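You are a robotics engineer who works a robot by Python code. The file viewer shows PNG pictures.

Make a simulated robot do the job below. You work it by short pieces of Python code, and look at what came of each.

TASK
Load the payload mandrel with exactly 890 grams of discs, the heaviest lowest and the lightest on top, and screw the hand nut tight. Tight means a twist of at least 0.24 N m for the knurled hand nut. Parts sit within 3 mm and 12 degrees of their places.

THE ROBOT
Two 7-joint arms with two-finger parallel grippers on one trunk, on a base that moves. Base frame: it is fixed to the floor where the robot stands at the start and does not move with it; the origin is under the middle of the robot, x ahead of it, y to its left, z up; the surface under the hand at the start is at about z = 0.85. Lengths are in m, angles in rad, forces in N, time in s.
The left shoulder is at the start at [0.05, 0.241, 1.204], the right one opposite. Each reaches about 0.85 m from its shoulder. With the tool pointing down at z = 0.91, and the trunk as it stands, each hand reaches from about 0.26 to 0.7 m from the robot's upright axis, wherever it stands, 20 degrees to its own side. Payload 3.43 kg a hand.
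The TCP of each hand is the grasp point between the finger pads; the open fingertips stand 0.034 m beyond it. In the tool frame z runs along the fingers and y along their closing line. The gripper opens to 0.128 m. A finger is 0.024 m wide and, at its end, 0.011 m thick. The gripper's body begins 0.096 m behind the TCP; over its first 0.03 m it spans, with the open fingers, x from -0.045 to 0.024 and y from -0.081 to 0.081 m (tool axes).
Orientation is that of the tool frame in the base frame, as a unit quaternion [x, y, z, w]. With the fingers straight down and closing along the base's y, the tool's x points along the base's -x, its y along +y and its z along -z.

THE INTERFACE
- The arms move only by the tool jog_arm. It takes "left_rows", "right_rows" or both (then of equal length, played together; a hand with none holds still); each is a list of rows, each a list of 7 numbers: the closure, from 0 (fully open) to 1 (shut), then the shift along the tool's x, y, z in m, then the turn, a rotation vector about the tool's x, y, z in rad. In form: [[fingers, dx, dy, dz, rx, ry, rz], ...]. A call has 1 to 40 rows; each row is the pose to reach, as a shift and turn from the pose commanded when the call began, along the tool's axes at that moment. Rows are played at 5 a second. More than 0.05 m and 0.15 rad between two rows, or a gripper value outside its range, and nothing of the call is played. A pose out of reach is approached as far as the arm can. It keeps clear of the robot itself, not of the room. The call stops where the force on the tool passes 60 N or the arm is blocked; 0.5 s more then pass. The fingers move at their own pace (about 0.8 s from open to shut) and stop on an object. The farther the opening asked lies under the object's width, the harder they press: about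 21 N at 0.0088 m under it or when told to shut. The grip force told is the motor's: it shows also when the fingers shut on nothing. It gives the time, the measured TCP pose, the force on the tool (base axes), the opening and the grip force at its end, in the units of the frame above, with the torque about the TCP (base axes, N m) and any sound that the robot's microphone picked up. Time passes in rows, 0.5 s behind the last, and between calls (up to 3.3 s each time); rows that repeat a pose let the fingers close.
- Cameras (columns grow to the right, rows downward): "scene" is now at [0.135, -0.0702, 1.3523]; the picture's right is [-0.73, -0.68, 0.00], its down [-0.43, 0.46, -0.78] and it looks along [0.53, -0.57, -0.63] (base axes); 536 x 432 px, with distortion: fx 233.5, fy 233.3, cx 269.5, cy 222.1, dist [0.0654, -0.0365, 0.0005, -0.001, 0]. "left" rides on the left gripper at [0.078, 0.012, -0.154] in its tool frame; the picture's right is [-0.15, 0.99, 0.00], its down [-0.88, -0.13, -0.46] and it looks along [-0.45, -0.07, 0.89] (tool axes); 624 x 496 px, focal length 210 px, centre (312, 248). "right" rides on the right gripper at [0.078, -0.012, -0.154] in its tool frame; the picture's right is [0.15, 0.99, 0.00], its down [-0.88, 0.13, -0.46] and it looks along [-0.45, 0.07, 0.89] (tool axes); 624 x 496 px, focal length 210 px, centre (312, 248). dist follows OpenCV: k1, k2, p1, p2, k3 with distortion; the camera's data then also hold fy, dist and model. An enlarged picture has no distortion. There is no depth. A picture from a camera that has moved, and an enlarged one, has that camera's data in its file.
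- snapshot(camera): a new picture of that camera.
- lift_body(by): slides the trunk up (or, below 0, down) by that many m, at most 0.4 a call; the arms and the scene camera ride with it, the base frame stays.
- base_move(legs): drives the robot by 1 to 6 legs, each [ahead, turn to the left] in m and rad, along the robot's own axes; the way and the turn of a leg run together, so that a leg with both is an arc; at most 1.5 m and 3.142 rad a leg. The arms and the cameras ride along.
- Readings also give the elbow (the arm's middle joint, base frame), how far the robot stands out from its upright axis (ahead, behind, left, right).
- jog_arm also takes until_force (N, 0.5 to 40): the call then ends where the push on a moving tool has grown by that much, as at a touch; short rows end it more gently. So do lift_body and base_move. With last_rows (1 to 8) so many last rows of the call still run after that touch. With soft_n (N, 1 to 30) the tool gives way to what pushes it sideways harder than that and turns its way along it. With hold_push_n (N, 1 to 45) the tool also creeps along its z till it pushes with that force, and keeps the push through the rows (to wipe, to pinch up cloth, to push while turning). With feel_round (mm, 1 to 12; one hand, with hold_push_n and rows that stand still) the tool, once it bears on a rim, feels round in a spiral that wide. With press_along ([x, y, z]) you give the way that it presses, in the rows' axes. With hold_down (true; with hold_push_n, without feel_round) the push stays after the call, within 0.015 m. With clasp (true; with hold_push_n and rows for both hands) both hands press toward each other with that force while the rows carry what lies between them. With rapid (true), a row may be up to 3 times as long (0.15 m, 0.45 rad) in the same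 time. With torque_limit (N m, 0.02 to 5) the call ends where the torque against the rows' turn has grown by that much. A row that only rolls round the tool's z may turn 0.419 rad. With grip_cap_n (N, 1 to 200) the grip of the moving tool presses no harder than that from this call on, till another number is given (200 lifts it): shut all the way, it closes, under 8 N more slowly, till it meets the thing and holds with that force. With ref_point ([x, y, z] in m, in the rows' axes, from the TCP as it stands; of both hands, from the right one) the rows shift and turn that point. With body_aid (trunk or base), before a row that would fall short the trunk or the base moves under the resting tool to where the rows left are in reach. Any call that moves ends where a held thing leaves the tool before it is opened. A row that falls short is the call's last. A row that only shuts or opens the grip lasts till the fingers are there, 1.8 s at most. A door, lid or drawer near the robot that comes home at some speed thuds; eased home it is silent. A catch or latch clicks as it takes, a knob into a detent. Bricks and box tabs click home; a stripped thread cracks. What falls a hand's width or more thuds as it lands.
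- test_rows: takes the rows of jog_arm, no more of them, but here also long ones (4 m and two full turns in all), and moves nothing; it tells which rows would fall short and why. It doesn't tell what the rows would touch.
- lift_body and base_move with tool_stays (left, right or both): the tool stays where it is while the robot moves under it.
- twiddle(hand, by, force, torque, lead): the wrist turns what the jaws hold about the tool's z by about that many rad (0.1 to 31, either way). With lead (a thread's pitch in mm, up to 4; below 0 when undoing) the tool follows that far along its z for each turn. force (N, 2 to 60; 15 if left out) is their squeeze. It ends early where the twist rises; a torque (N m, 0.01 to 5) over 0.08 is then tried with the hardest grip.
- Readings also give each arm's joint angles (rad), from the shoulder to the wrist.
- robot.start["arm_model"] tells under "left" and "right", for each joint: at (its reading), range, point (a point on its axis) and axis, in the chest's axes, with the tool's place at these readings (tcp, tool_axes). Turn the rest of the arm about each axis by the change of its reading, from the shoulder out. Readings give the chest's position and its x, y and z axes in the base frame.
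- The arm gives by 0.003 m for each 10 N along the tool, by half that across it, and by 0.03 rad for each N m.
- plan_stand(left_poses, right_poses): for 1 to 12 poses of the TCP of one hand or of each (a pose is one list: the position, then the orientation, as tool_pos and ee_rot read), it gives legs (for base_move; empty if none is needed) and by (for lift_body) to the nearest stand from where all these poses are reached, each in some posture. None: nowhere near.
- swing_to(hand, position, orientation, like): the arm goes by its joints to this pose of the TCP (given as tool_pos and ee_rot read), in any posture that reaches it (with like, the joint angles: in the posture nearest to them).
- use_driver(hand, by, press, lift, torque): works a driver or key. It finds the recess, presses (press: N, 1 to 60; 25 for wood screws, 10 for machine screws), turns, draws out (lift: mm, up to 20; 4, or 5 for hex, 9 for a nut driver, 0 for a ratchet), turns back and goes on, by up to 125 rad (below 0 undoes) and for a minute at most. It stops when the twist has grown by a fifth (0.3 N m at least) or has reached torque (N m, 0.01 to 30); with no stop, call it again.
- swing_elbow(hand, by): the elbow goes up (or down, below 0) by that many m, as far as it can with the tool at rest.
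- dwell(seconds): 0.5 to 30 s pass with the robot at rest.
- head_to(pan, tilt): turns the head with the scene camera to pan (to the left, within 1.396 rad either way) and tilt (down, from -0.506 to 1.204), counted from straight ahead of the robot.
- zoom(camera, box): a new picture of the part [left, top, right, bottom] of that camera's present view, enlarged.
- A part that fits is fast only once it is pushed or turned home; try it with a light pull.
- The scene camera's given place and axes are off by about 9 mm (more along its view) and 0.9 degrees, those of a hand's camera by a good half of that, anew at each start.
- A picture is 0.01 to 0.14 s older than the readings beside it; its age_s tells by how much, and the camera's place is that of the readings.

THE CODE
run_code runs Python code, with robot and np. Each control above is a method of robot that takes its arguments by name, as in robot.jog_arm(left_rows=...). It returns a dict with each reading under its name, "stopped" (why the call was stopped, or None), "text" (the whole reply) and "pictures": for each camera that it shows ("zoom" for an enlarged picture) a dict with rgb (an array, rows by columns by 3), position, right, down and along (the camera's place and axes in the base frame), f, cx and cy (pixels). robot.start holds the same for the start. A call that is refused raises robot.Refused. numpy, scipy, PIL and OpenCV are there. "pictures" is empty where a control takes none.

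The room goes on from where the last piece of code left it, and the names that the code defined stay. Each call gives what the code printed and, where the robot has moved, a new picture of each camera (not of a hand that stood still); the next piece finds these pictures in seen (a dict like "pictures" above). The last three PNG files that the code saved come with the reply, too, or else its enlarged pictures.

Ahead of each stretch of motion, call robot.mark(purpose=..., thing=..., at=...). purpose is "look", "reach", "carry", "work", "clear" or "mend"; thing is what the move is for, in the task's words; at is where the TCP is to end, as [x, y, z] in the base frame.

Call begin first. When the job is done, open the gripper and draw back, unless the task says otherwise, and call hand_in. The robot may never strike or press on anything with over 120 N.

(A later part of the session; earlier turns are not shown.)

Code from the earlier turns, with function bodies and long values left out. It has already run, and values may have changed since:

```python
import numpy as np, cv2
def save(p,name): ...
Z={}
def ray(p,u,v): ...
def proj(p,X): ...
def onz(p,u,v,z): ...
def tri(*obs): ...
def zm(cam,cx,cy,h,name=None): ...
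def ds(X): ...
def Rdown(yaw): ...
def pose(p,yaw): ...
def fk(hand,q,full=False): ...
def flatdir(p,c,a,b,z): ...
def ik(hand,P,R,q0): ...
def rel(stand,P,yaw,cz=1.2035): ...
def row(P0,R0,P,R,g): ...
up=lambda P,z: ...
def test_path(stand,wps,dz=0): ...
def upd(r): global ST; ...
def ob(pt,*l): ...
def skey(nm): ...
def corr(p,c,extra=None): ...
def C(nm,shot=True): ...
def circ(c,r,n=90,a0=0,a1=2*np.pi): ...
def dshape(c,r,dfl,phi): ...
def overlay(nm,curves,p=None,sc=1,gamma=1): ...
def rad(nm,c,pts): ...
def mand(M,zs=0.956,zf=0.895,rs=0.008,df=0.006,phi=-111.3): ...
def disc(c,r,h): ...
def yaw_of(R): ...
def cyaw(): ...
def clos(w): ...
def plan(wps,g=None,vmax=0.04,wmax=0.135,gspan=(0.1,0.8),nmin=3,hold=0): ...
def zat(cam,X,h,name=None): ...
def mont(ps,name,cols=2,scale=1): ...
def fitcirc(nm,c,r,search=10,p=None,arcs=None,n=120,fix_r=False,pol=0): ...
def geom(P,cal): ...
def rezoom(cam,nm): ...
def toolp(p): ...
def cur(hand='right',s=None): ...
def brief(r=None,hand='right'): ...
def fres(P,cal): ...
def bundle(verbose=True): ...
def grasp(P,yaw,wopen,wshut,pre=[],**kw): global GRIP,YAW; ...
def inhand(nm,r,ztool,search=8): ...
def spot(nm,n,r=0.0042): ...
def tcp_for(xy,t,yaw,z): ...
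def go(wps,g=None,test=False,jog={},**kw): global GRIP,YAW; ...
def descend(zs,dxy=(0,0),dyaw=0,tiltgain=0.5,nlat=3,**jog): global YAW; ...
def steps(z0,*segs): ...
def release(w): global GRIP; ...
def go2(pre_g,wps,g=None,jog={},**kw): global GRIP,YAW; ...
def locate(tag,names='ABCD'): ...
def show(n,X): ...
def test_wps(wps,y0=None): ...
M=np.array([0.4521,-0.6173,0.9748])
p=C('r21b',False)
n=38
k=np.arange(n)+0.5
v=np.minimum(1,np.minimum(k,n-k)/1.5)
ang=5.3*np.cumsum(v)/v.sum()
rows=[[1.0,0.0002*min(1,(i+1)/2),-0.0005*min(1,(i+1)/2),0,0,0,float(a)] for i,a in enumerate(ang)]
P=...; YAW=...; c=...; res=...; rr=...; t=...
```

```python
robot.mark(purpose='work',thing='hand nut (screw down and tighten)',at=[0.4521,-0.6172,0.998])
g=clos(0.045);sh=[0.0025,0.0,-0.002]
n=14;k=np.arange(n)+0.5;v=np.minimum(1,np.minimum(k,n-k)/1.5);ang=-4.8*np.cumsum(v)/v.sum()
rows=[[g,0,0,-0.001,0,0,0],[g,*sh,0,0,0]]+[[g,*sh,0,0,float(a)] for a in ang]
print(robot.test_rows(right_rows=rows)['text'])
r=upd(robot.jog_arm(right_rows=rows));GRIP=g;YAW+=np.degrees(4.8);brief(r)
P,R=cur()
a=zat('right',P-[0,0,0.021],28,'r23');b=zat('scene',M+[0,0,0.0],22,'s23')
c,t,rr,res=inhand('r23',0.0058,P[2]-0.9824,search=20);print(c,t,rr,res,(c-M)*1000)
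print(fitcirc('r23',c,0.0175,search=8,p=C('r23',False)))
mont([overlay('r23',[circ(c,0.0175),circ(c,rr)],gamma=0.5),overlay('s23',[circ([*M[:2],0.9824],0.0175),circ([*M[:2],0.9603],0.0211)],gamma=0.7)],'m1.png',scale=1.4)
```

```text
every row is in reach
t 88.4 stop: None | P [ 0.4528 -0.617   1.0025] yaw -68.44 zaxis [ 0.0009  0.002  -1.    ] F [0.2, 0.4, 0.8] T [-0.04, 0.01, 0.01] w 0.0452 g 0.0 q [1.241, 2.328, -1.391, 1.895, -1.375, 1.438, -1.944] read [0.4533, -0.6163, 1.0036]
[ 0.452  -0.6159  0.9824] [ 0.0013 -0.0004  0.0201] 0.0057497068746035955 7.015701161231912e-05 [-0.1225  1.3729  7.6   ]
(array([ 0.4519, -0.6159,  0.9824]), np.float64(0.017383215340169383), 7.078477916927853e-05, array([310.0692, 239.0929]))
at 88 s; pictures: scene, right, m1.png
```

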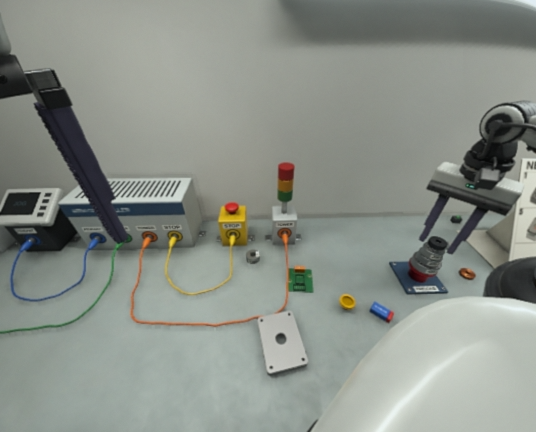

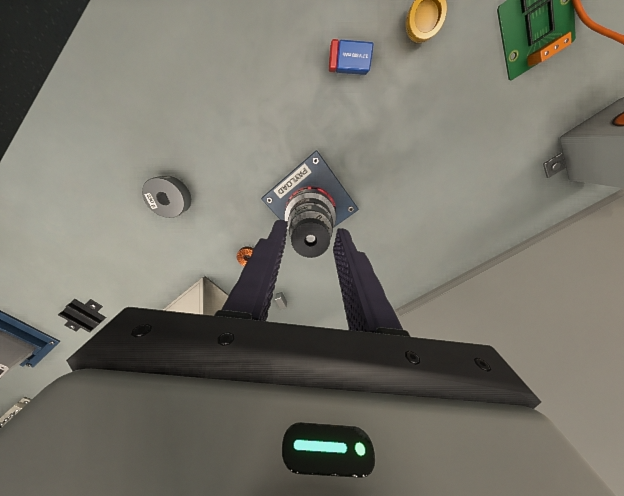

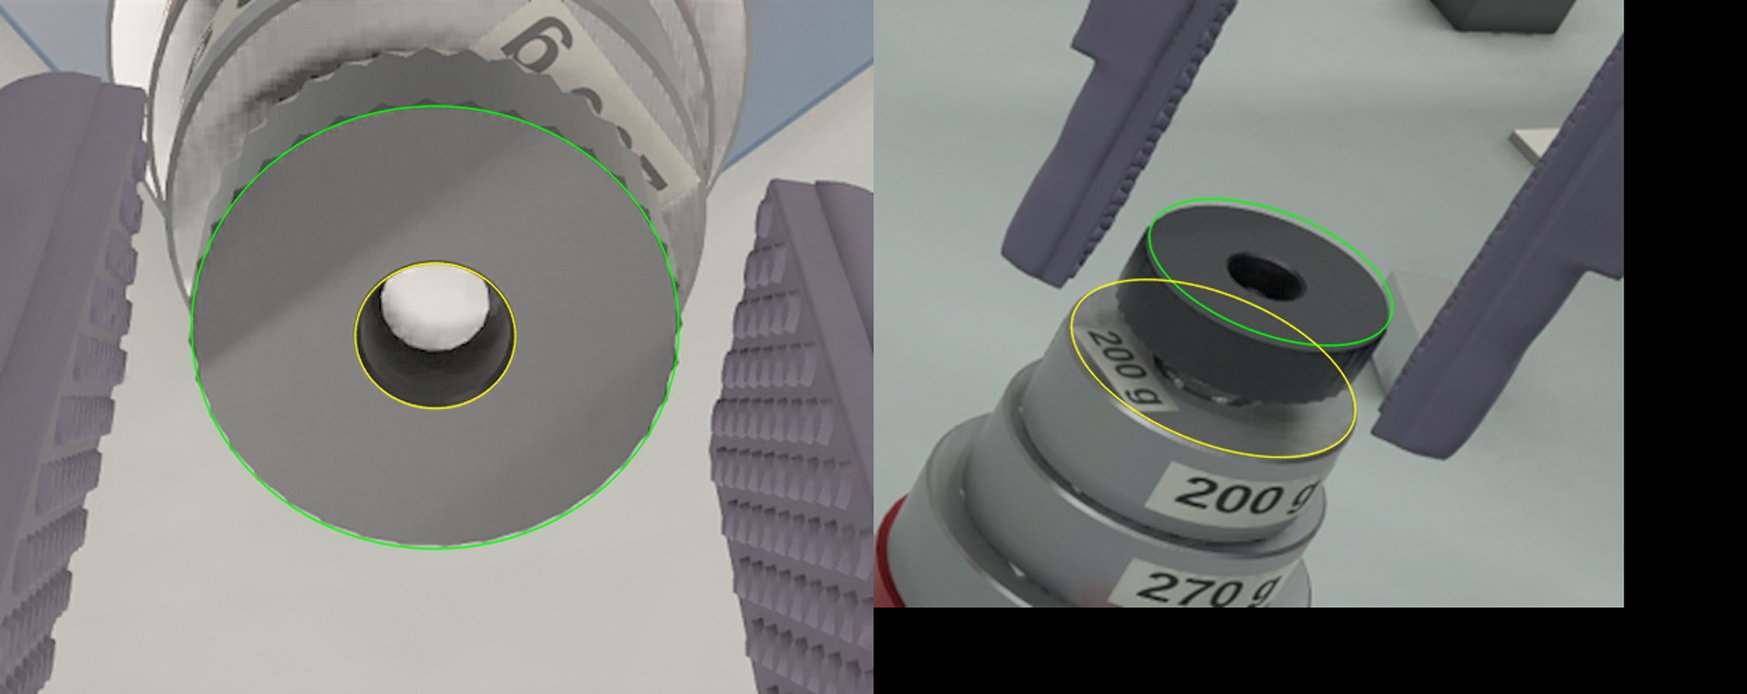

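```python
r=upd(robot.jog_arm(right_rows=[[clos(0.040),0.0009,-0.0003,-0.001,0,0,0]]));brief(r)
r=upd(robot.twiddle(hand='right',by=31,force=12,torque=0.36,lead=1.5));print(r['text'])
YAW=yaw_of(cur()[1]);brief(r)
P,R=cur()
a=zat('right',P-[0,0,0.021],28,'r24');b=zat('scene',M+[0,0,0.0],22,'s24')
mont([overlay('r24',[],gamma=0.5),overlay('s24',[circ([*M[:2],0.9765],0.0175),circ([*M[:2],0.9603],0.0211)],gamma=0.7)],'m1.png',scale=1.4)
```

```text
t 89.2 stop: None | P [ 0.4512 -0.6169  1.0035] yaw -68.48 zaxis [ 0.0004  0.0023 -1.    ] F [0.1, -0.3, -0.4] T [0.01, 0.02, -0.02] w 0.0406 g 0.1 q [1.239, 2.332, -1.389, 1.899, -1.374, 1.44, -1.944] read [0.4521, -0.6159, 1.0033]
clock: 155.5
left_tool_pos: [0.4308, 0.0213, 1.2312]
left_ee_rot: [-0.214, 0.977, 0.001, 0.0]
left_contact_force: [0.0, -0.2, 0.1]
left_mean force: [0.01, 0.07, 0.25]
left_ft_torque: [-0.03, 0.0, 0.0]
left_gripper_width: 0.1281
left_grip_force: 0.1
left_joint angles: [2.15, 0.091, -1.435, 1.384, -1.019, 1.834, -1.733]
left_elbow: [0.255, 0.2492, 1.3798]
right_tool_pos: [0.4535, -0.6178, 0.9989]
right_ee_rot: [0.337, 0.942, 0.001, 0.003]
right_contact_force: [0.6, -1.6, -0.2]
right_mean force: [0.49, 0.76, 0.02]
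right_ft_torque: [0.01, -0.01, 0.03]
right_gripper_width: 0.0535
right_grip_force: 0.0
right_joint angles: [-0.024, 2.562, -1.328, 1.892, -0.164, 0.684, 3.016]
right_elbow: [0.3113, -0.4675, 1.454]
trunk travel left (down, up): [-0.378, 0.024]
robot x, y, heading: [0.0785, -0.1043, 0.432]
stands out: [0.417, 0.28, 0.309, 0.672]
chest position: [0.0794, -0.1057, 1.2054]
chest axes: [[0.9095, 0.4157, 0.0], [-0.4157, 0.9095, 0.0], [0.0, 0.0, 1.0]]
head pan, tilt: [-0.824, 0.681]
fingers rolled: 13.98
strokes: 9
t 155.5 stop: None | P [ 0.4529 -0.6184  0.9989] yaw -39.35 zaxis [ 0.0044  0.0005 -1.    ] F [0.6, -1.6, -0.2] T [0.01, -0.01, 0.03] w 0.0535 g 0.0 q [-0.024, 2.562, -1.328, 1.892, -0.164, 0.684, 3.016] read [0.4535, -0.6178, 0.9989]
at 156 s; pictures: scene, right, m1.png
```

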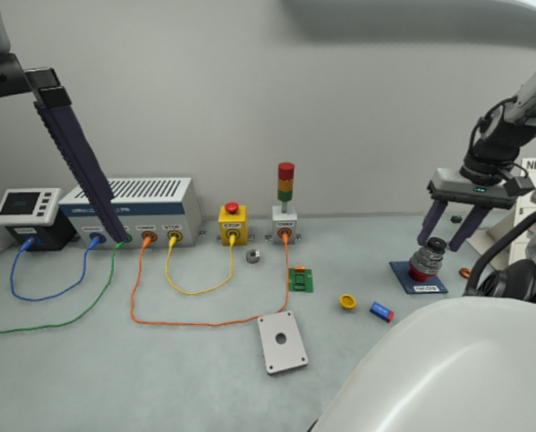

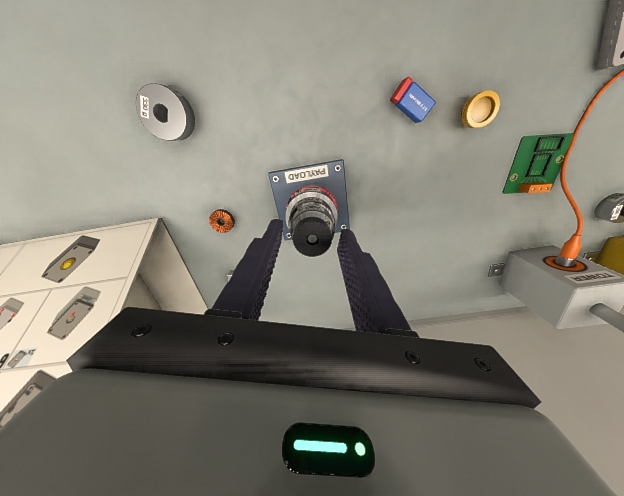

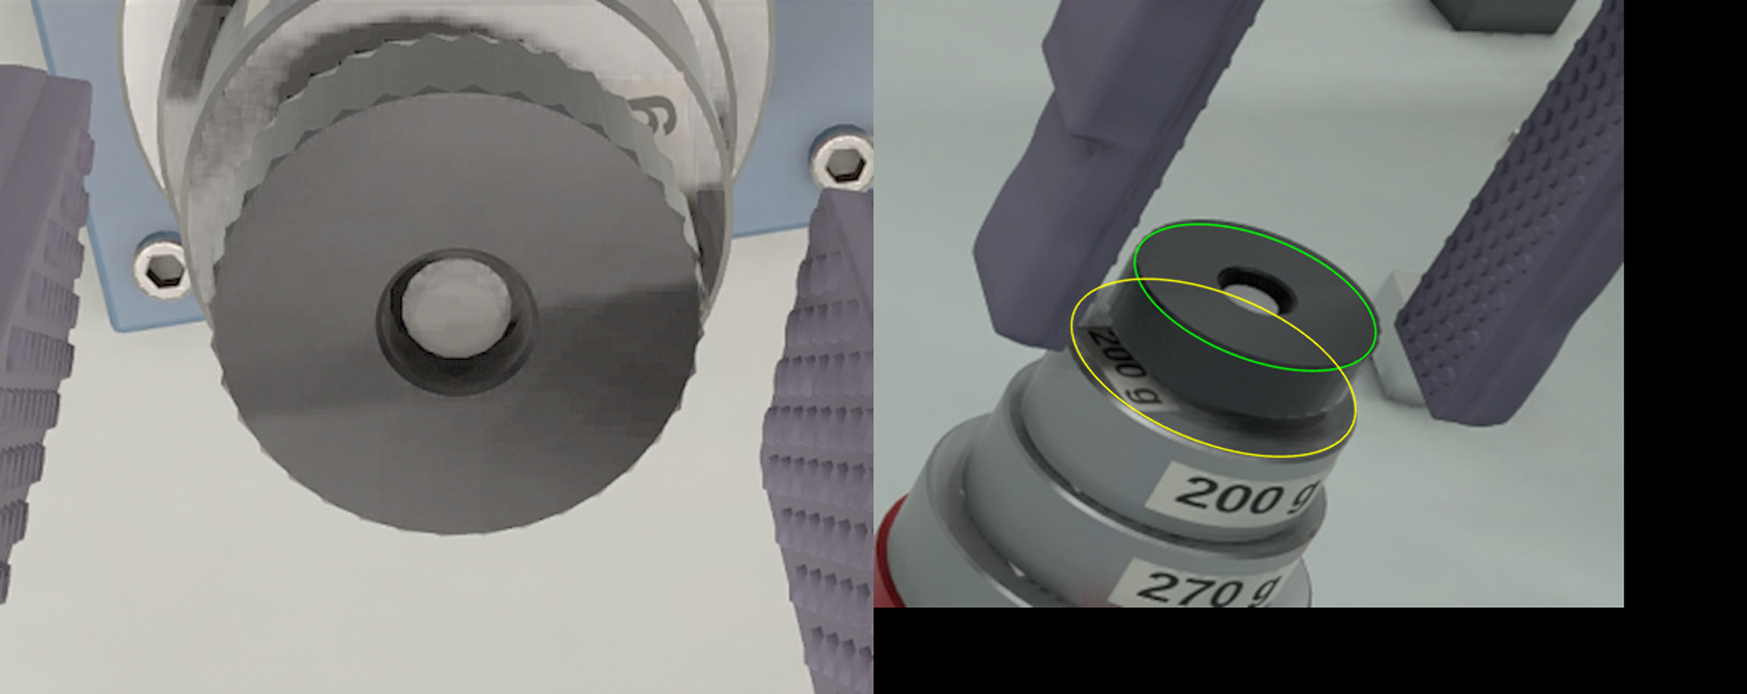

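```python
print({k:v for k,v in r.items() if not k.startswith('left') and k not in('text','pictures')})
for nm in ('s23','s24'):
    p=C(nm,False)
    f=fitcirc(nm,[*M[:2],0.9603],0.0217,search=5,p=p,arcs=[(60,170)],fix_r=True);print(nm,'disc',f[0],f[2])
    best=[]
    for z in np.arange(0.975,0.984,0.001):
        g=fitcirc(nm,[*M[:2],z],0.0175,search=9,p=p,arcs=[(-110,20)],fix_r=True);best.append((round(z,4),((g[0]-f[0])[:2]*1000).round(2).tolist()))
    print(best)
b=zat('scene',M-[0,0,0.008],11,'s24b')
l=zat('left',M-[0,0,0.01],14,'l24')
mont([overlay('s24b',[],gamma=0.55),overlay('l24',[],gamma=0.55)],'m1.png',scale=1.4)
```

```text
{'stopped': None, 'clock': 155.5, 'right_tool_pos': [0.4535, -0.6178, 0.9989], 'right_ee_rot': [0.337, 0.942, 0.001, 0.003], 'right_contact_force': [0.6, -1.6, -0.2], 'right_mean force': [0.49, 0.76, 0.02], 'right_ft_torque': [0.01, -0.01, 0.03], 'right_gripper_width': 0.0535, 'right_grip_force': 0.0, 'right_joint angles': [-0.024, 2.562, -1.328, 1.892, -0.164, 0.684, 3.016], 'right_elbow': [0.3113, -0.4675, 1.454], 'trunk travel left (down, up)': [-0.378, 0.024], 'robot x, y, heading': [0.0785, -0.1043, 0.432], 'stands out': [0.417, 0.28, 0.309, 0.672], 'chest position': [0.0794, -0.1057, 1.2054], 'chest axes': [[0.9095, 0.4157, 0.0], [-0.4157, 0.9095, 0.0], [0.0, 0.0, 1.0]], 'head pan, tilt': [-0.824, 0.681], 'fingers rolled': 13.98, 'strokes': 9}
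s23 disc [ 0.4519 -0.6176  0.9603] 9.462874647004314e-05
[(np.float64(0.975), [0.87, 3.09]), (np.float64(0.976), [0.61, 1.11]), (np.float64(0.977), [1.68, 0.88]), (np.float64(0.978), [2.01, -3.89]), (np.float64(0.979), [1.4, -2.5]), (np.float64(0.98), [0.79, -1.11]), (np.float64(0.981), [0.18, 0.29]), (np.float64(0.982), [-0.39, 1.69]), (np.float64(0.983), [-0.99, 3.08]), (np.float64(0.984), [-1.61, 4.46])]
s24 disc [ 0.453  -0.6169  0.9603] 0.00021311339712886714
[(np.float64(0.975), [0.66, -4.1]), (np.float64(0.976), [0.05, -2.71]), (np.float64(0.977), [-0.53, -1.33]), (np.float64(0.978), [-1.14, 0.05]), (np.float64(0.979), [-1.75, 1.42]), (np.float64(0.98), [-2.35, 2.8]), (np.float64(0.981), [-3.01, 4.06]), (np.float64(0.982), [-1.01, -2.69]), (np.float64(0.983), [-1.79, -1.57]), (np.float64(0.984), [-2.43, -0.06])]
at 156 s; pictures: m1.png
```

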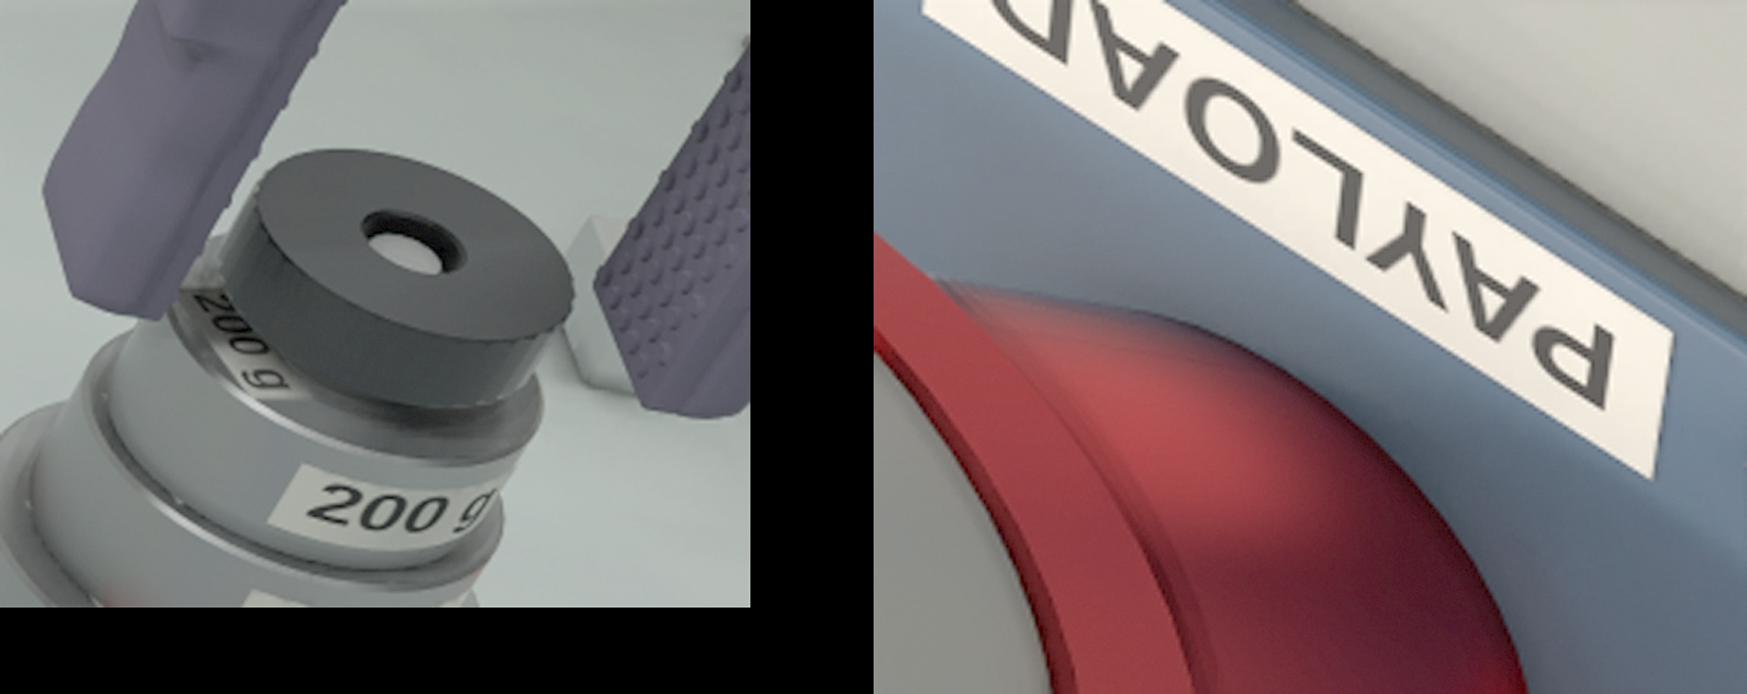

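```python
g=clos(0.044)
n=15;k=np.arange(n)+0.5;v=np.minimum(1,np.minimum(k,n-k)/1.5);ang=-5.5*np.cumsum(v)/v.sum()
rows=[[clos(0.0535)+(g-clos(0.0535))*np.clip((i-7)/5,0,1),0,0,0,0,0,float(a)] for i,a in enumerate(ang)]
tt=robot.test_rows(right_rows=rows)['text'];print(tt,np.abs(np.diff(ang)).max())
if 'every row' in tt:
    r=upd(robot.jog_arm(right_rows=rows));GRIP=g;YAW=yaw_of(cur()[1]);brief(r)
    print([l for l in r['text'].split('\n') if 'allow' in l])
    P,R=cur()
    a=zat('right',P-[0,0,0.021],28,'r25')
    c,t,rr,res=inhand('r25',0.0058,P[2]-0.9776,search=25);print(c,t,rr,res,(c-M)*1000)
    mont([overlay('r25',[circ(c,0.0175),circ(c,rr)],gamma=0.5)],'m1.png',scale=1.4)
```

```text
every row is in reach 0.4024390243902447
t 158.9 stop: None | P [ 0.4521 -0.619   0.9987] yaw -84.23 zaxis [ 0.0066  0.0063 -1.    ] F [-0.3, 0.0, -0.8] T [0.01, 0.03, 0.01] w 0.0444 g 0.1 q [1.077, 2.351, -1.379, 1.89, -1.285, 1.304, -1.709] read [0.4531, -0.6174, 0.9992]
["right joints allow a turn about the tool's z of: [5.411, -1.222]"]
[ 0.4517 -0.6174  0.9776] [ 0.0015 -0.0003  0.0211] 0.00553014663183416 0.0001278519116917863 [-0.3548 -0.1204  2.8009]
at 159 s; pictures: scene, right, m1.png
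```

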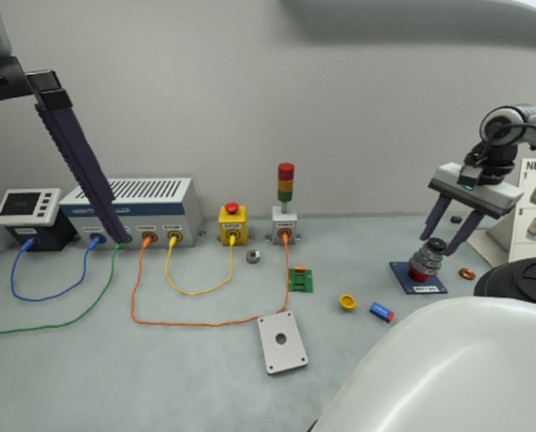

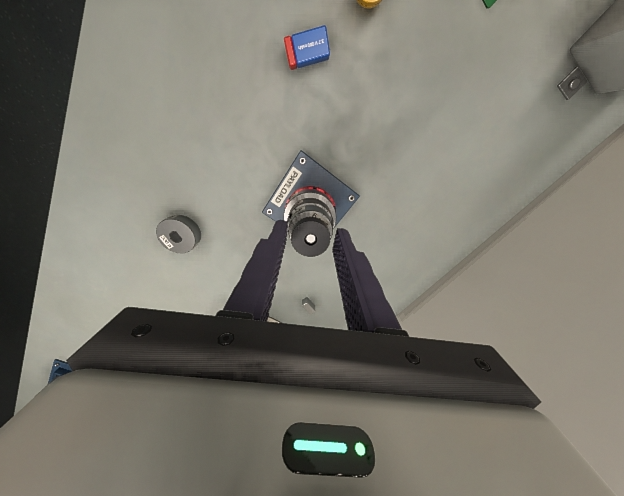

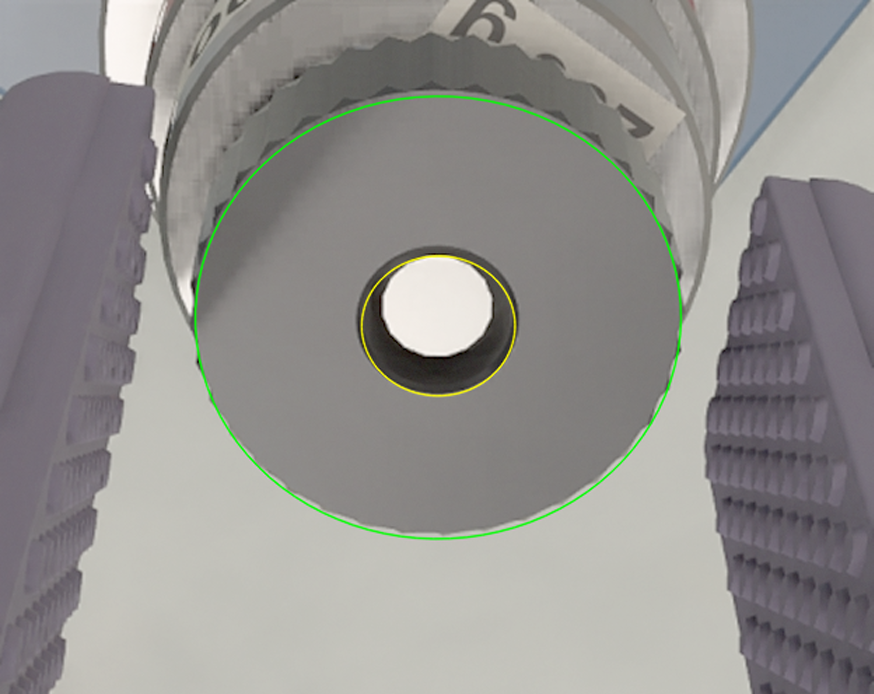

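```python
P0,R0=cur();y0=cyaw();tilt=(Rdown(np.radians(y0)).inv()*R0).as_rotvec()
rw=[0.0016,-0.0003,0.0]+list(map(float,-0.6*tilt))
r=upd(robot.jog_arm(right_rows=[[GRIP]+rw,[1.0]+rw,[1.0]+rw],grip_cap_n=14));GRIP=1.0;brief(r)
n=35;k=np.arange(n)+0.5;v=np.minimum(1,np.minimum(k,n-k)/1.5);ang=4.6*np.cumsum(v)/v.sum()
rows=[[1.0,0,0,float(a*0.0015/2/np.pi),0,0,float(a)] for a in ang]
r=upd(robot.jog_arm(right_rows=rows,torque_limit=0.15));brief(r)
print([l for l in r['text'].split('\n') if not l.startswith('left')])
```

```text
t 160.1 stop: None | P [ 0.4534 -0.6167  0.9993] yaw -84.40 zaxis [-0.0002  0.0007 -1.    ] F [-3.2, 1.1, -0.1] T [0.04, 0.0, -0.01] w 0.0353 g 12.0 q [1.068, 2.347, -1.374, 1.899, -1.29, 1.304, -1.693] read [0.4529, -0.6163, 0.9989]
t 167.5 stop: None | P [ 0.4519 -0.6175  0.9983] yaw 11.93 zaxis [-0.0036 -0.0014 -1.    ] F [-1.3, -2.2, -0.4] T [0.01, 0.01, 0.05] w 0.0345 g 11.5 q [0.213, 2.51, -1.306, 1.899, -0.55, 0.757, 2.438] read [0.4521, -0.6162, 0.9989]
['clock: 167.5', 'right_tool_pos: [0.4521, -0.6162, 0.9989]', 'right_ee_rot: [-0.105, 0.994, 0.0, -0.002]', 'right_contact_force: [-1.3, -2.2, -0.4]', 'right_ft_torque: [0.01, 0.01, 0.05]', 'right_gripper_width: 0.0345', 'right_grip_force: 11.5', 'right_joint angles: [0.213, 2.51, -1.306, 1.899, -0.55, 0.757, 2.438]', 'right_elbow: [0.2659, -0.5025, 1.4425]', "right joints allow a turn about the tool's z of: [0.873, -5.934]", 'trunk travel left (down, up): [-0.378, 0.024]', 'robot x, y, heading: [0.0785, -0.1043, 0.432]', 'stands out: [0.416, 0.28, 0.309, 0.689]', 'chest position: [0.0791, -0.1046, 1.2067]', 'chest axes: [[0.9095, 0.4157, 0.0002], [-0.4157, 0.9095, 0.0005], [0.0, -0.0005, 1.0]]', 'head pan, tilt: [-0.824, 0.681]']
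at 167 s; pictures: scene, right
```

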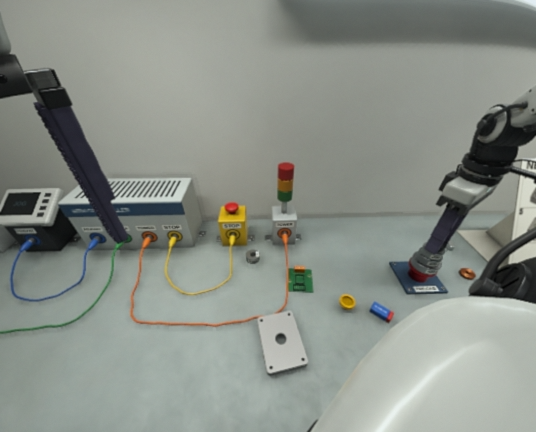

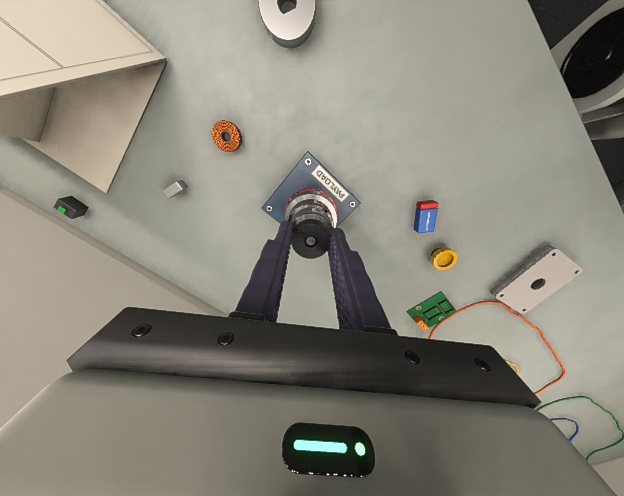

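```python
YAW=yaw_of(cur()[1])-360
P,R=cur()
a=zat('right',P-[0,0,0.021],28,'r26');b=zat('scene',M-[0,0,0.008],11,'s26')
for nm,zz in (('r25',0.9776),('r26',0.9765)):
    p=C(nm,False);P_,R_=toolp(Z[nm])
    c=P_+R_.apply([0.0017 if nm=='r25' else 0,0,P_[2]-zz])
    o=fitcirc(nm,c,0.0173,search=14,p=p);s=fitcirc(nm,np.r_[o[0][:2],0.9748],0.0039,search=8,p=p)
    print(nm,R_.inv().apply(o[0]-P_),o[1],R_.inv().apply(s[0]-o[0])*1000,s[1])
mont([overlay('r26',[],gamma=0.5),overlay('s26',[],gamma=0.55)],'m1.png',scale=1.4)
```

```text
r25 [ 0.0019 -0.0005  0.0211] 0.017526290896982304 [-0.0829  0.0198  2.8102] 0.003975075174171136
r26 [-0.0004 -0.      0.0218] 0.017610364272910146 [-0.098   0.0132  1.6998] 0.003987734933350085
at 167 s; pictures: m1.png
```

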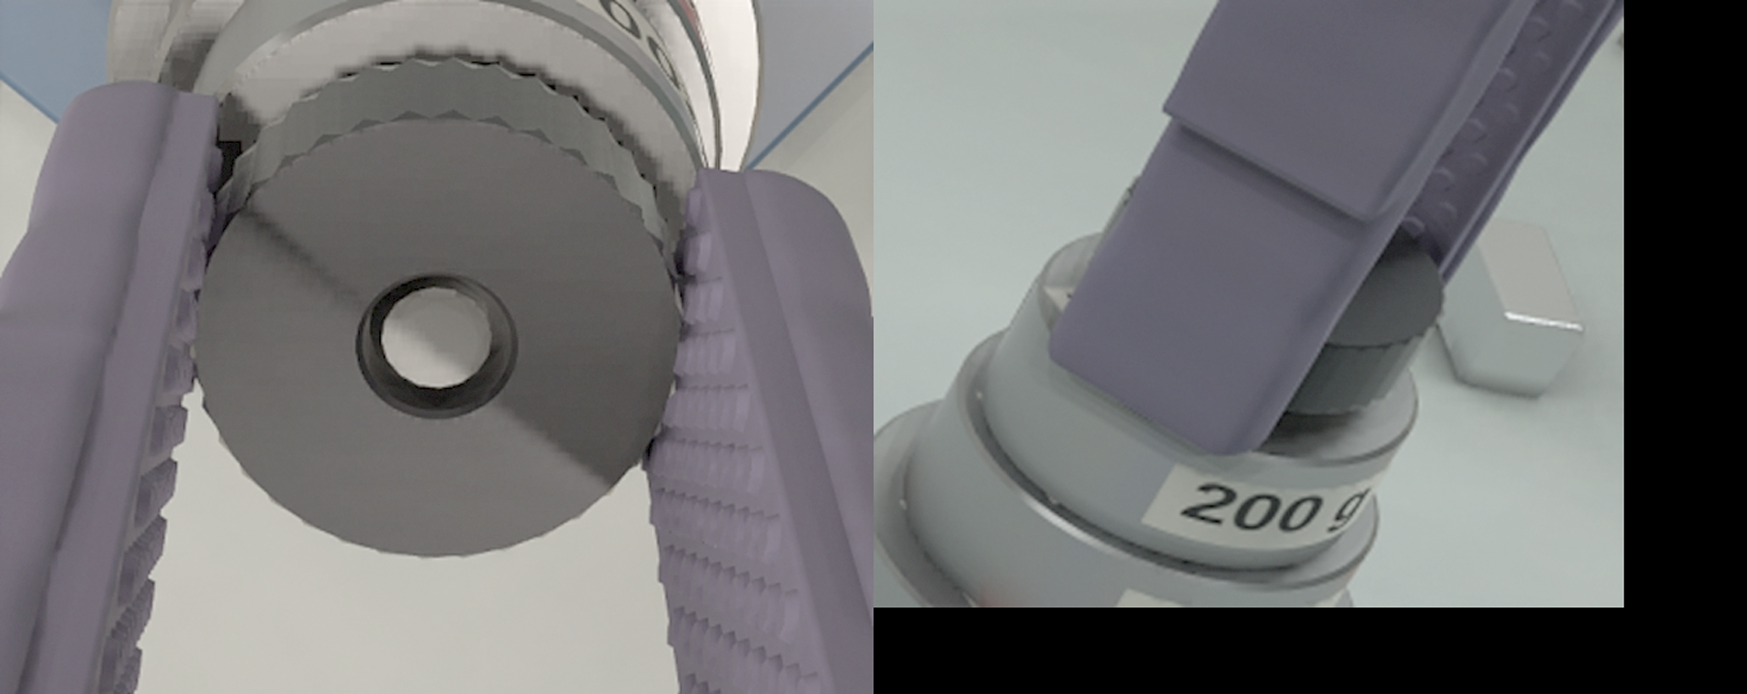

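```python
g=clos(0.044)
n=11;k=np.arange(n)+0.5;v=np.minimum(1,np.minimum(k,n-k)/1.5);ang=-3.8*np.cumsum(v)/v.sum()
rows=[[g,0,0,0,0,0,0]]+[[g,0,0,0,0,0,float(a)] for a in ang];rows+=[rows[-1],[1.0]+rows[-1][1:],[1.0]+rows[-1][1:]]
r=upd(robot.jog_arm(right_rows=rows));GRIP=1.0;brief(r)
n=36;k=np.arange(n)+0.5;v=np.minimum(1,np.minimum(k,n-k)/1.5);ang=3.6*np.cumsum(v)/v.sum()
rows=[[1.0,0,0,float(a*0.0015/2/np.pi),0,0,float(a)] for a in ang]
r=upd(robot.jog_arm(right_rows=rows,torque_limit=0.15));brief(r)
print([l for l in r['text'].split('\n') if not l.startswith('left')])
```

```text
t 171.7 stop: None | P [ 0.454  -0.6164  0.998 ] yaw -130.39 zaxis [ 0.0053  0.0014 -1.    ] F [-0.2, -2.1, 0.8] T [-0.01, 0.04, -0.02] w 0.0354 g 12.4 q [0.977, 2.365, -1.358, 1.904, -1.237, 1.232, -0.909] read [0.4534, -0.6152, 0.9973]
t 177.2 stop: stopped in row 26 (right hand): the torque grew by the amount asked; the commanded pose is now the measured one | P [ 0.4524 -0.6165  0.9952] yaw 91.83 zaxis [ 0.0014  0.004  -1.    ] F [0.0, 0.4, -0.5] T [-0.03, -0.05, -0.14] w 0.0348 g 12.3 q [0.564, 2.433, -1.314, 1.895, -0.932, 0.953, 1.318] read [0.453, -0.6164, 0.9969]
['clock: 177.2', 'right_tool_pos: [0.453, -0.6164, 0.9969]', 'right_ee_rot: [0.719, -0.695, -0.001, -0.001]', 'right_contact_force: [0.0, 0.4, -0.5]', 'right_ft_torque: [-0.03, -0.05, -0.14]', 'right_gripper_width: 0.0348', 'right_grip_force: 12.3', 'right_joint angles: [0.564, 2.433, -1.314, 1.895, -0.932, 0.953, 1.318]', 'right_elbow: [0.2069, -0.5498, 1.4002]', "right joints allow a turn about the tool's z of: [2.269, -4.538]", 'trunk travel left (down, up): [-0.377, 0.024]', 'robot x, y, heading: [0.0785, -0.1043, 0.432]', 'stands out: [0.416, 0.28, 0.309, 0.718]', 'chest position: [0.079, -0.1041, 1.2065]', 'chest axes: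 [[0.9095, 0.4157, 0.0001], [-0.4157, 0.9095, 0.0], [-0.0001, 0.0, 1.0]]', 'head pan, tilt: [-0.824, 0.681]', 'stopped in row 26 (right hand): the torque grew by the amount asked; the commanded pose is now the measured one']
at 177 s; pictures: scene, right
```

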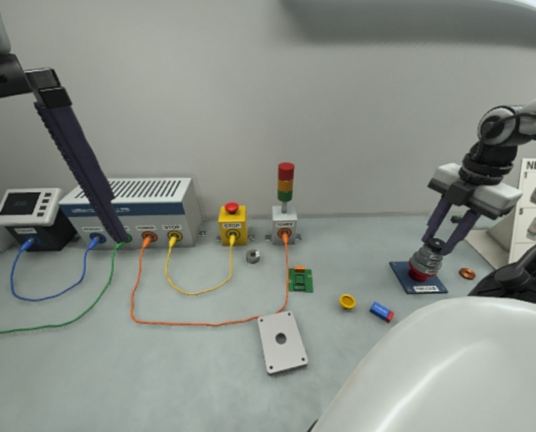

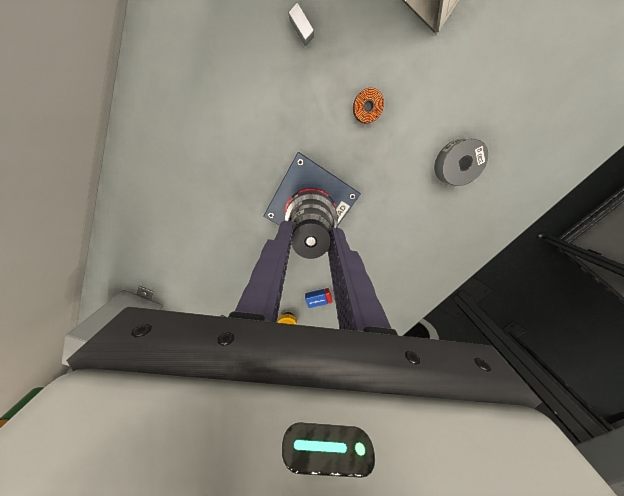

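```python
a0=zat('right',cur()[0]-[0,0,0.021],28,'r27')
r=upd(robot.jog_arm(right_rows=[[1.0,0,0,0,0,0,0]]*3,grip_cap_n=200));brief(r)
rows=[[1.0,0,0,0,0,0,0.012*(i+1)] for i in range(25)]
r=upd(robot.jog_arm(right_rows=rows,torque_limit=0.27));brief(r)
a1=zat('right',cur()[0]-[0,0,0.021],28,'r28')
mont([overlay('r27',[],gamma=0.5),overlay('r28',[],gamma=0.5)],'m1.png',scale=1.4)
```

```text
t 177.9 stop: None | P [ 0.4515 -0.6167  0.9972] yaw 92.12 zaxis [ 0.0008  0.0032 -1.    ] F [-0.3, 1.3, -0.5] T [0.05, -0.01, -0.12] w 0.0345 g 20.9 q [0.565, 2.433, -1.314, 1.895, -0.934, 0.955, 1.312] read [0.4529, -0.6164, 0.9969]
t 182.6 stop: stopped in row 10 (right hand): the torque grew by the amount asked; the commanded pose is now the measured one | P [ 0.4515 -0.6159  0.9983] yaw 86.21 zaxis [ 0.0011  0.0015 -1.    ] F [-0.7, 0.4, -0.3] T [-0.03, 0.18, -0.09] w 0.0345 g 20.4 q [0.536, 2.442, -1.312, 1.899, -0.913, 0.932, 1.405] read [0.4529, -0.6162, 0.9969]
at 183 s; pictures: scene, right, m1.png
```

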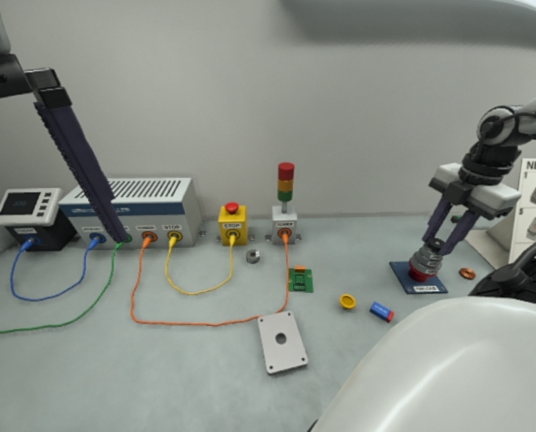

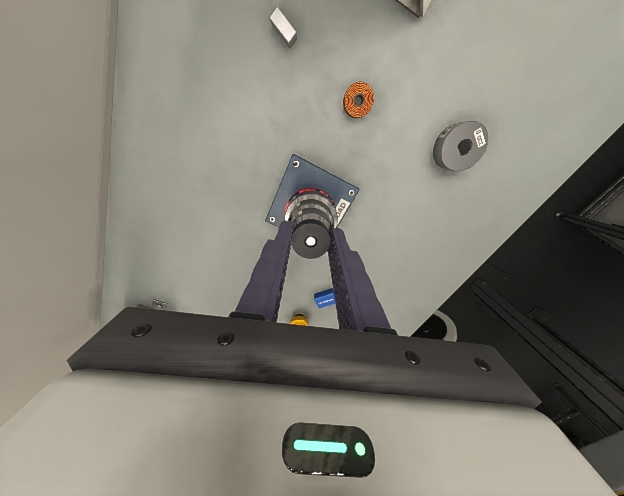

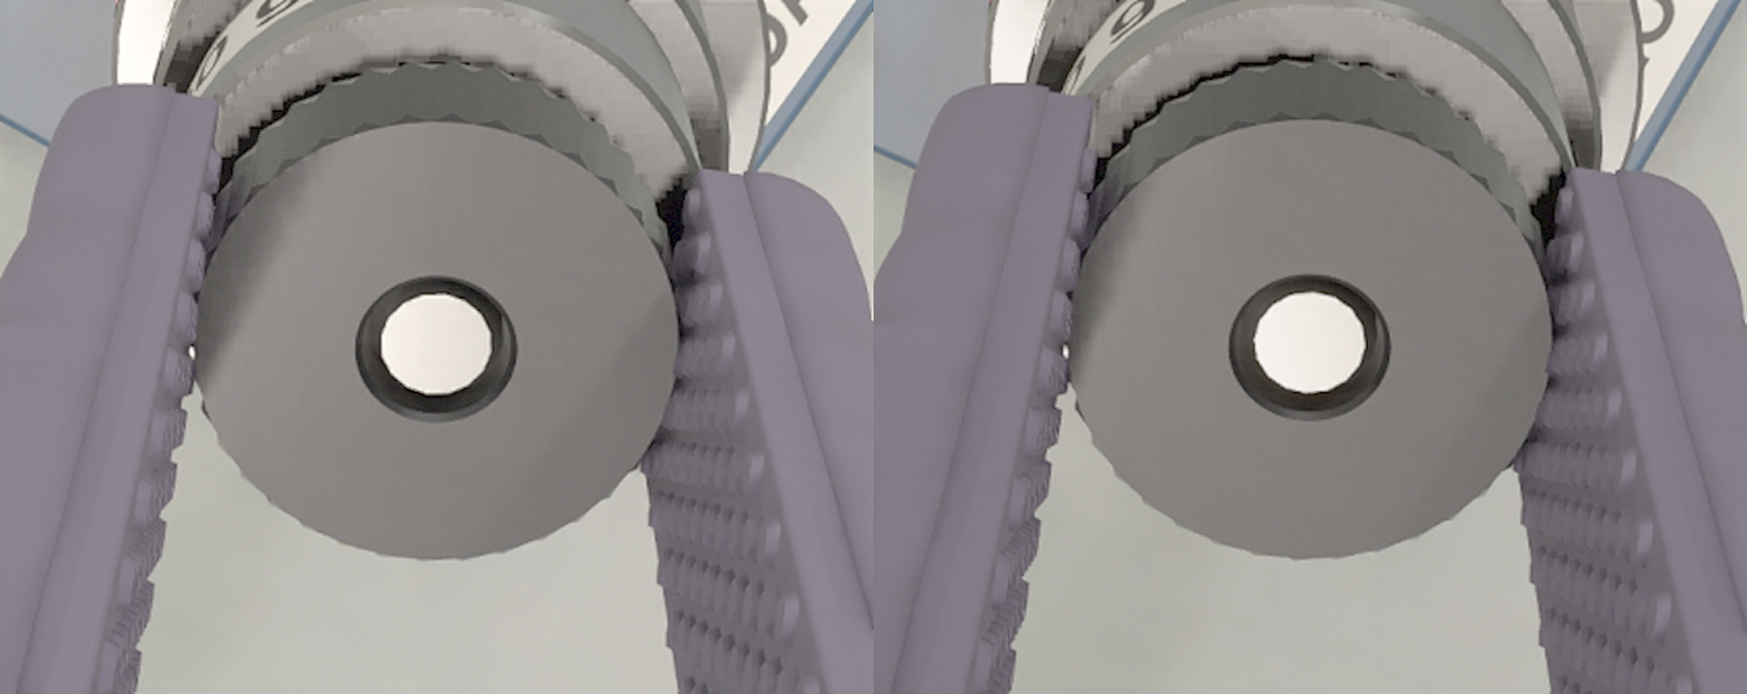

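```python
for i in range(6):
    rows=[[1.0,0,0,0,0,0,a] for a in (0.02,0.04,0.06)]
    r=upd(robot.jog_arm(right_rows=rows))
    print(i,r['stopped'],'yaw %.2f'%yaw_of(cur()[1]),'T',r['right_ft_torque'],'F',r['right_contact_force'],[l for l in r['text'].split('\n') if 'sound' in l or 'heard' in l])
    if abs(r['right_ft_torque'][2])>=0.33 or r['stopped']: break
a1=zat('right',cur()[0]-[0,0,0.021],28,'r29')
mont([overlay('r28',[],gamma=0.5),overlay('r29',[],gamma=0.5)],'m1.png',scale=1.4)
```

```text
0 None yaw 83.64 T [-0.02, 0.0, 0.3] F [0.0, -0.4, 0.2] []
1 None yaw 80.24 T [0.04, 0.02, 0.36] F [0.8, 2.0, -0.1] []
at 184 s; pictures: scene, right, m1.png
```

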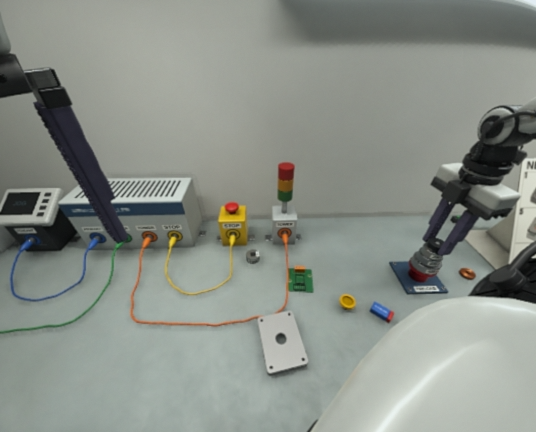

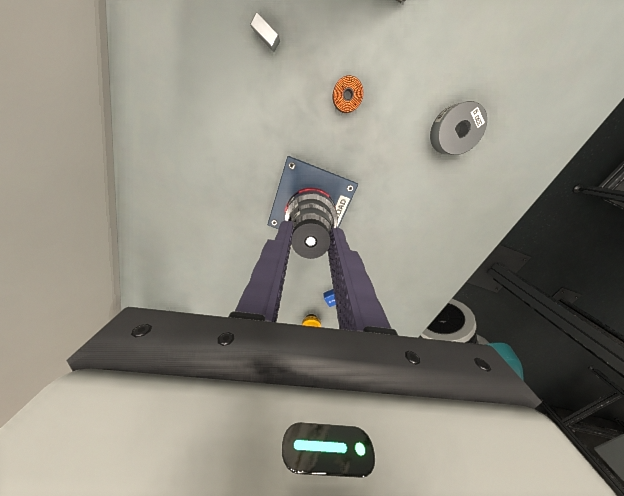

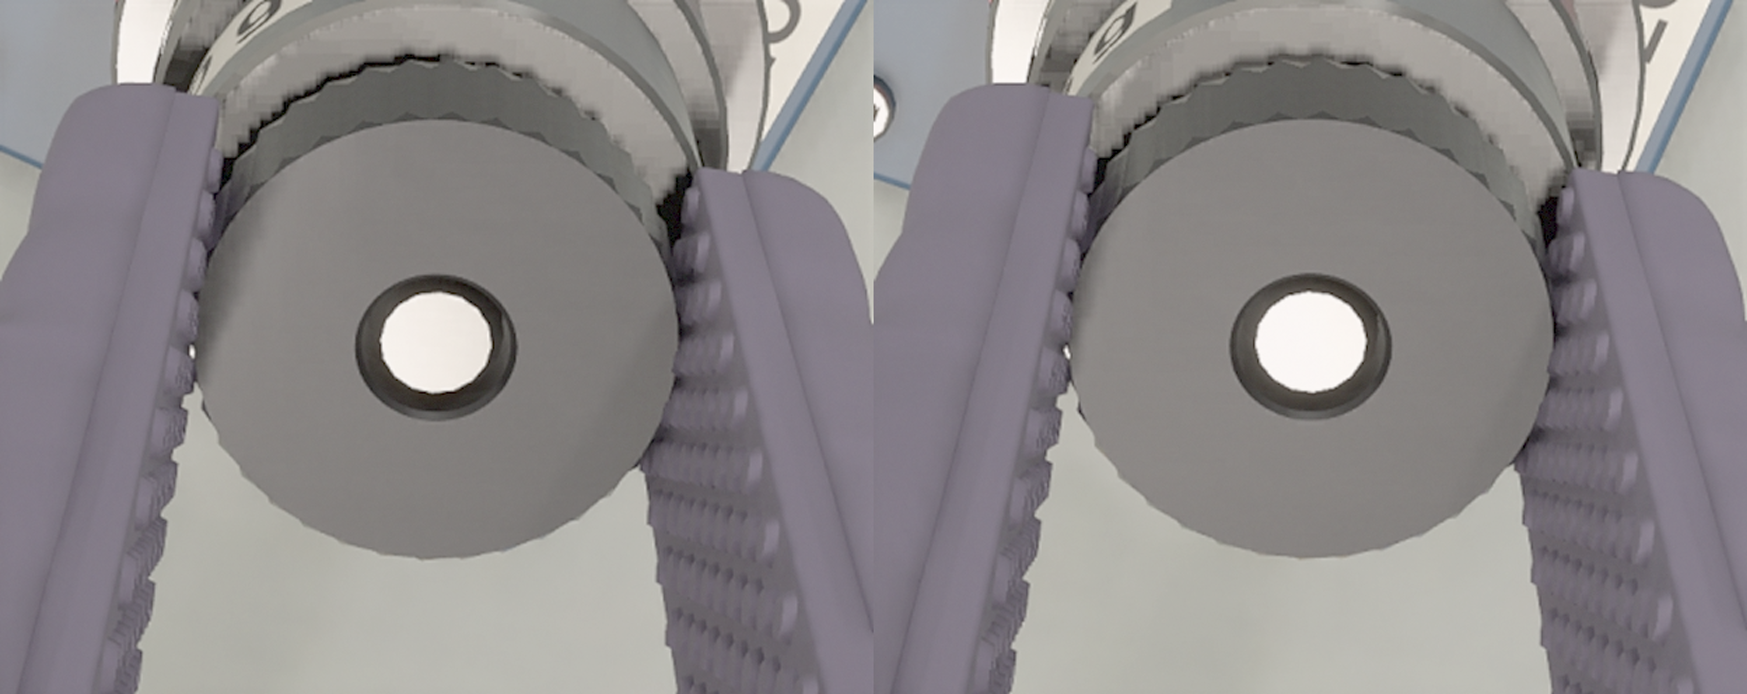

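```python
P=cur()[0];YAW=yaw_of(cur()[1])-360
E=np.r_[P[:2]+[-0.02,0.03],1.14]
robot.mark(purpose='clear',thing='hand nut and payload mandrel',at=E.tolist())
r=go2(clos(0.056),[(np.r_[P[:2],1.05],YAW),(E,YAW)],vmax=0.028,g=0.0,gspan=(0.3,1.0),hold=1)
print([l for l in r['text'].split('\n') if not l.startswith('left')])
a=zat('scene',M-[0,0,0.04],28,'s30');b=zat('right',M-[0,0,0.035],36,'r30')
cv=[circ([*M[:2],0.92],0.0298),circ([*M[:2],0.94],0.0241),circ([*M[:2],0.96],0.0211),circ([*M[:2],0.976],0.0175)]
mont([a,b,overlay('s30',cv),zm('scene',330,250,130)],'m1.png',scale=1.3)
```

```text
t 186.9 stop: None | P [ 0.4336 -0.5869  1.14  ] yaw 79.52 zaxis [ 0.0034 -0.006  -1.    ] F [0.2, -0.6, 0.0] T [0.01, 0.04, -0.01] w 0.1275 g 0.1 q [0.862, 2.562, -0.97, 1.894, -0.981, 1.522, 1.677] read [0.4337, -0.5859, 1.14]
['clock: 186.9', 'right_tool_pos: [0.4337, -0.5859, 1.14]', 'right_ee_rot: [-0.641, 0.767, -0.003, -0.001]', 'right_contact_force: [0.2, -0.6, 0.0]', 'right_ft_torque: [0.01, 0.04, -0.01]', 'right_gripper_width: 0.1275', 'right_grip_force: 0.1', 'right_joint angles: [0.862, 2.562, -0.97, 1.894, -0.981, 1.522, 1.677]', 'right_elbow: [0.1371, -0.5439, 1.3756]', "right joints allow a turn about the tool's z of: [1.222, -4.887]", 'trunk travel left (down, up): [-0.378, 0.024]', 'robot x, y, heading: [0.0785, -0.1043, 0.432]', 'stands out: [0.417, 0.28, 0.309, 0.677]', 'chest position: [0.0792, -0.1042, 1.2066]', 'chest axes: [[0.9095, 0.4156, -0.0001], [-0.4156, 0.9095, 0.0002], [0.0001, -0.0001, 1.0]]', 'head pan, tilt: [-0.824, 0.681]']
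at 187 s; pictures: scene, right, m1.png
```

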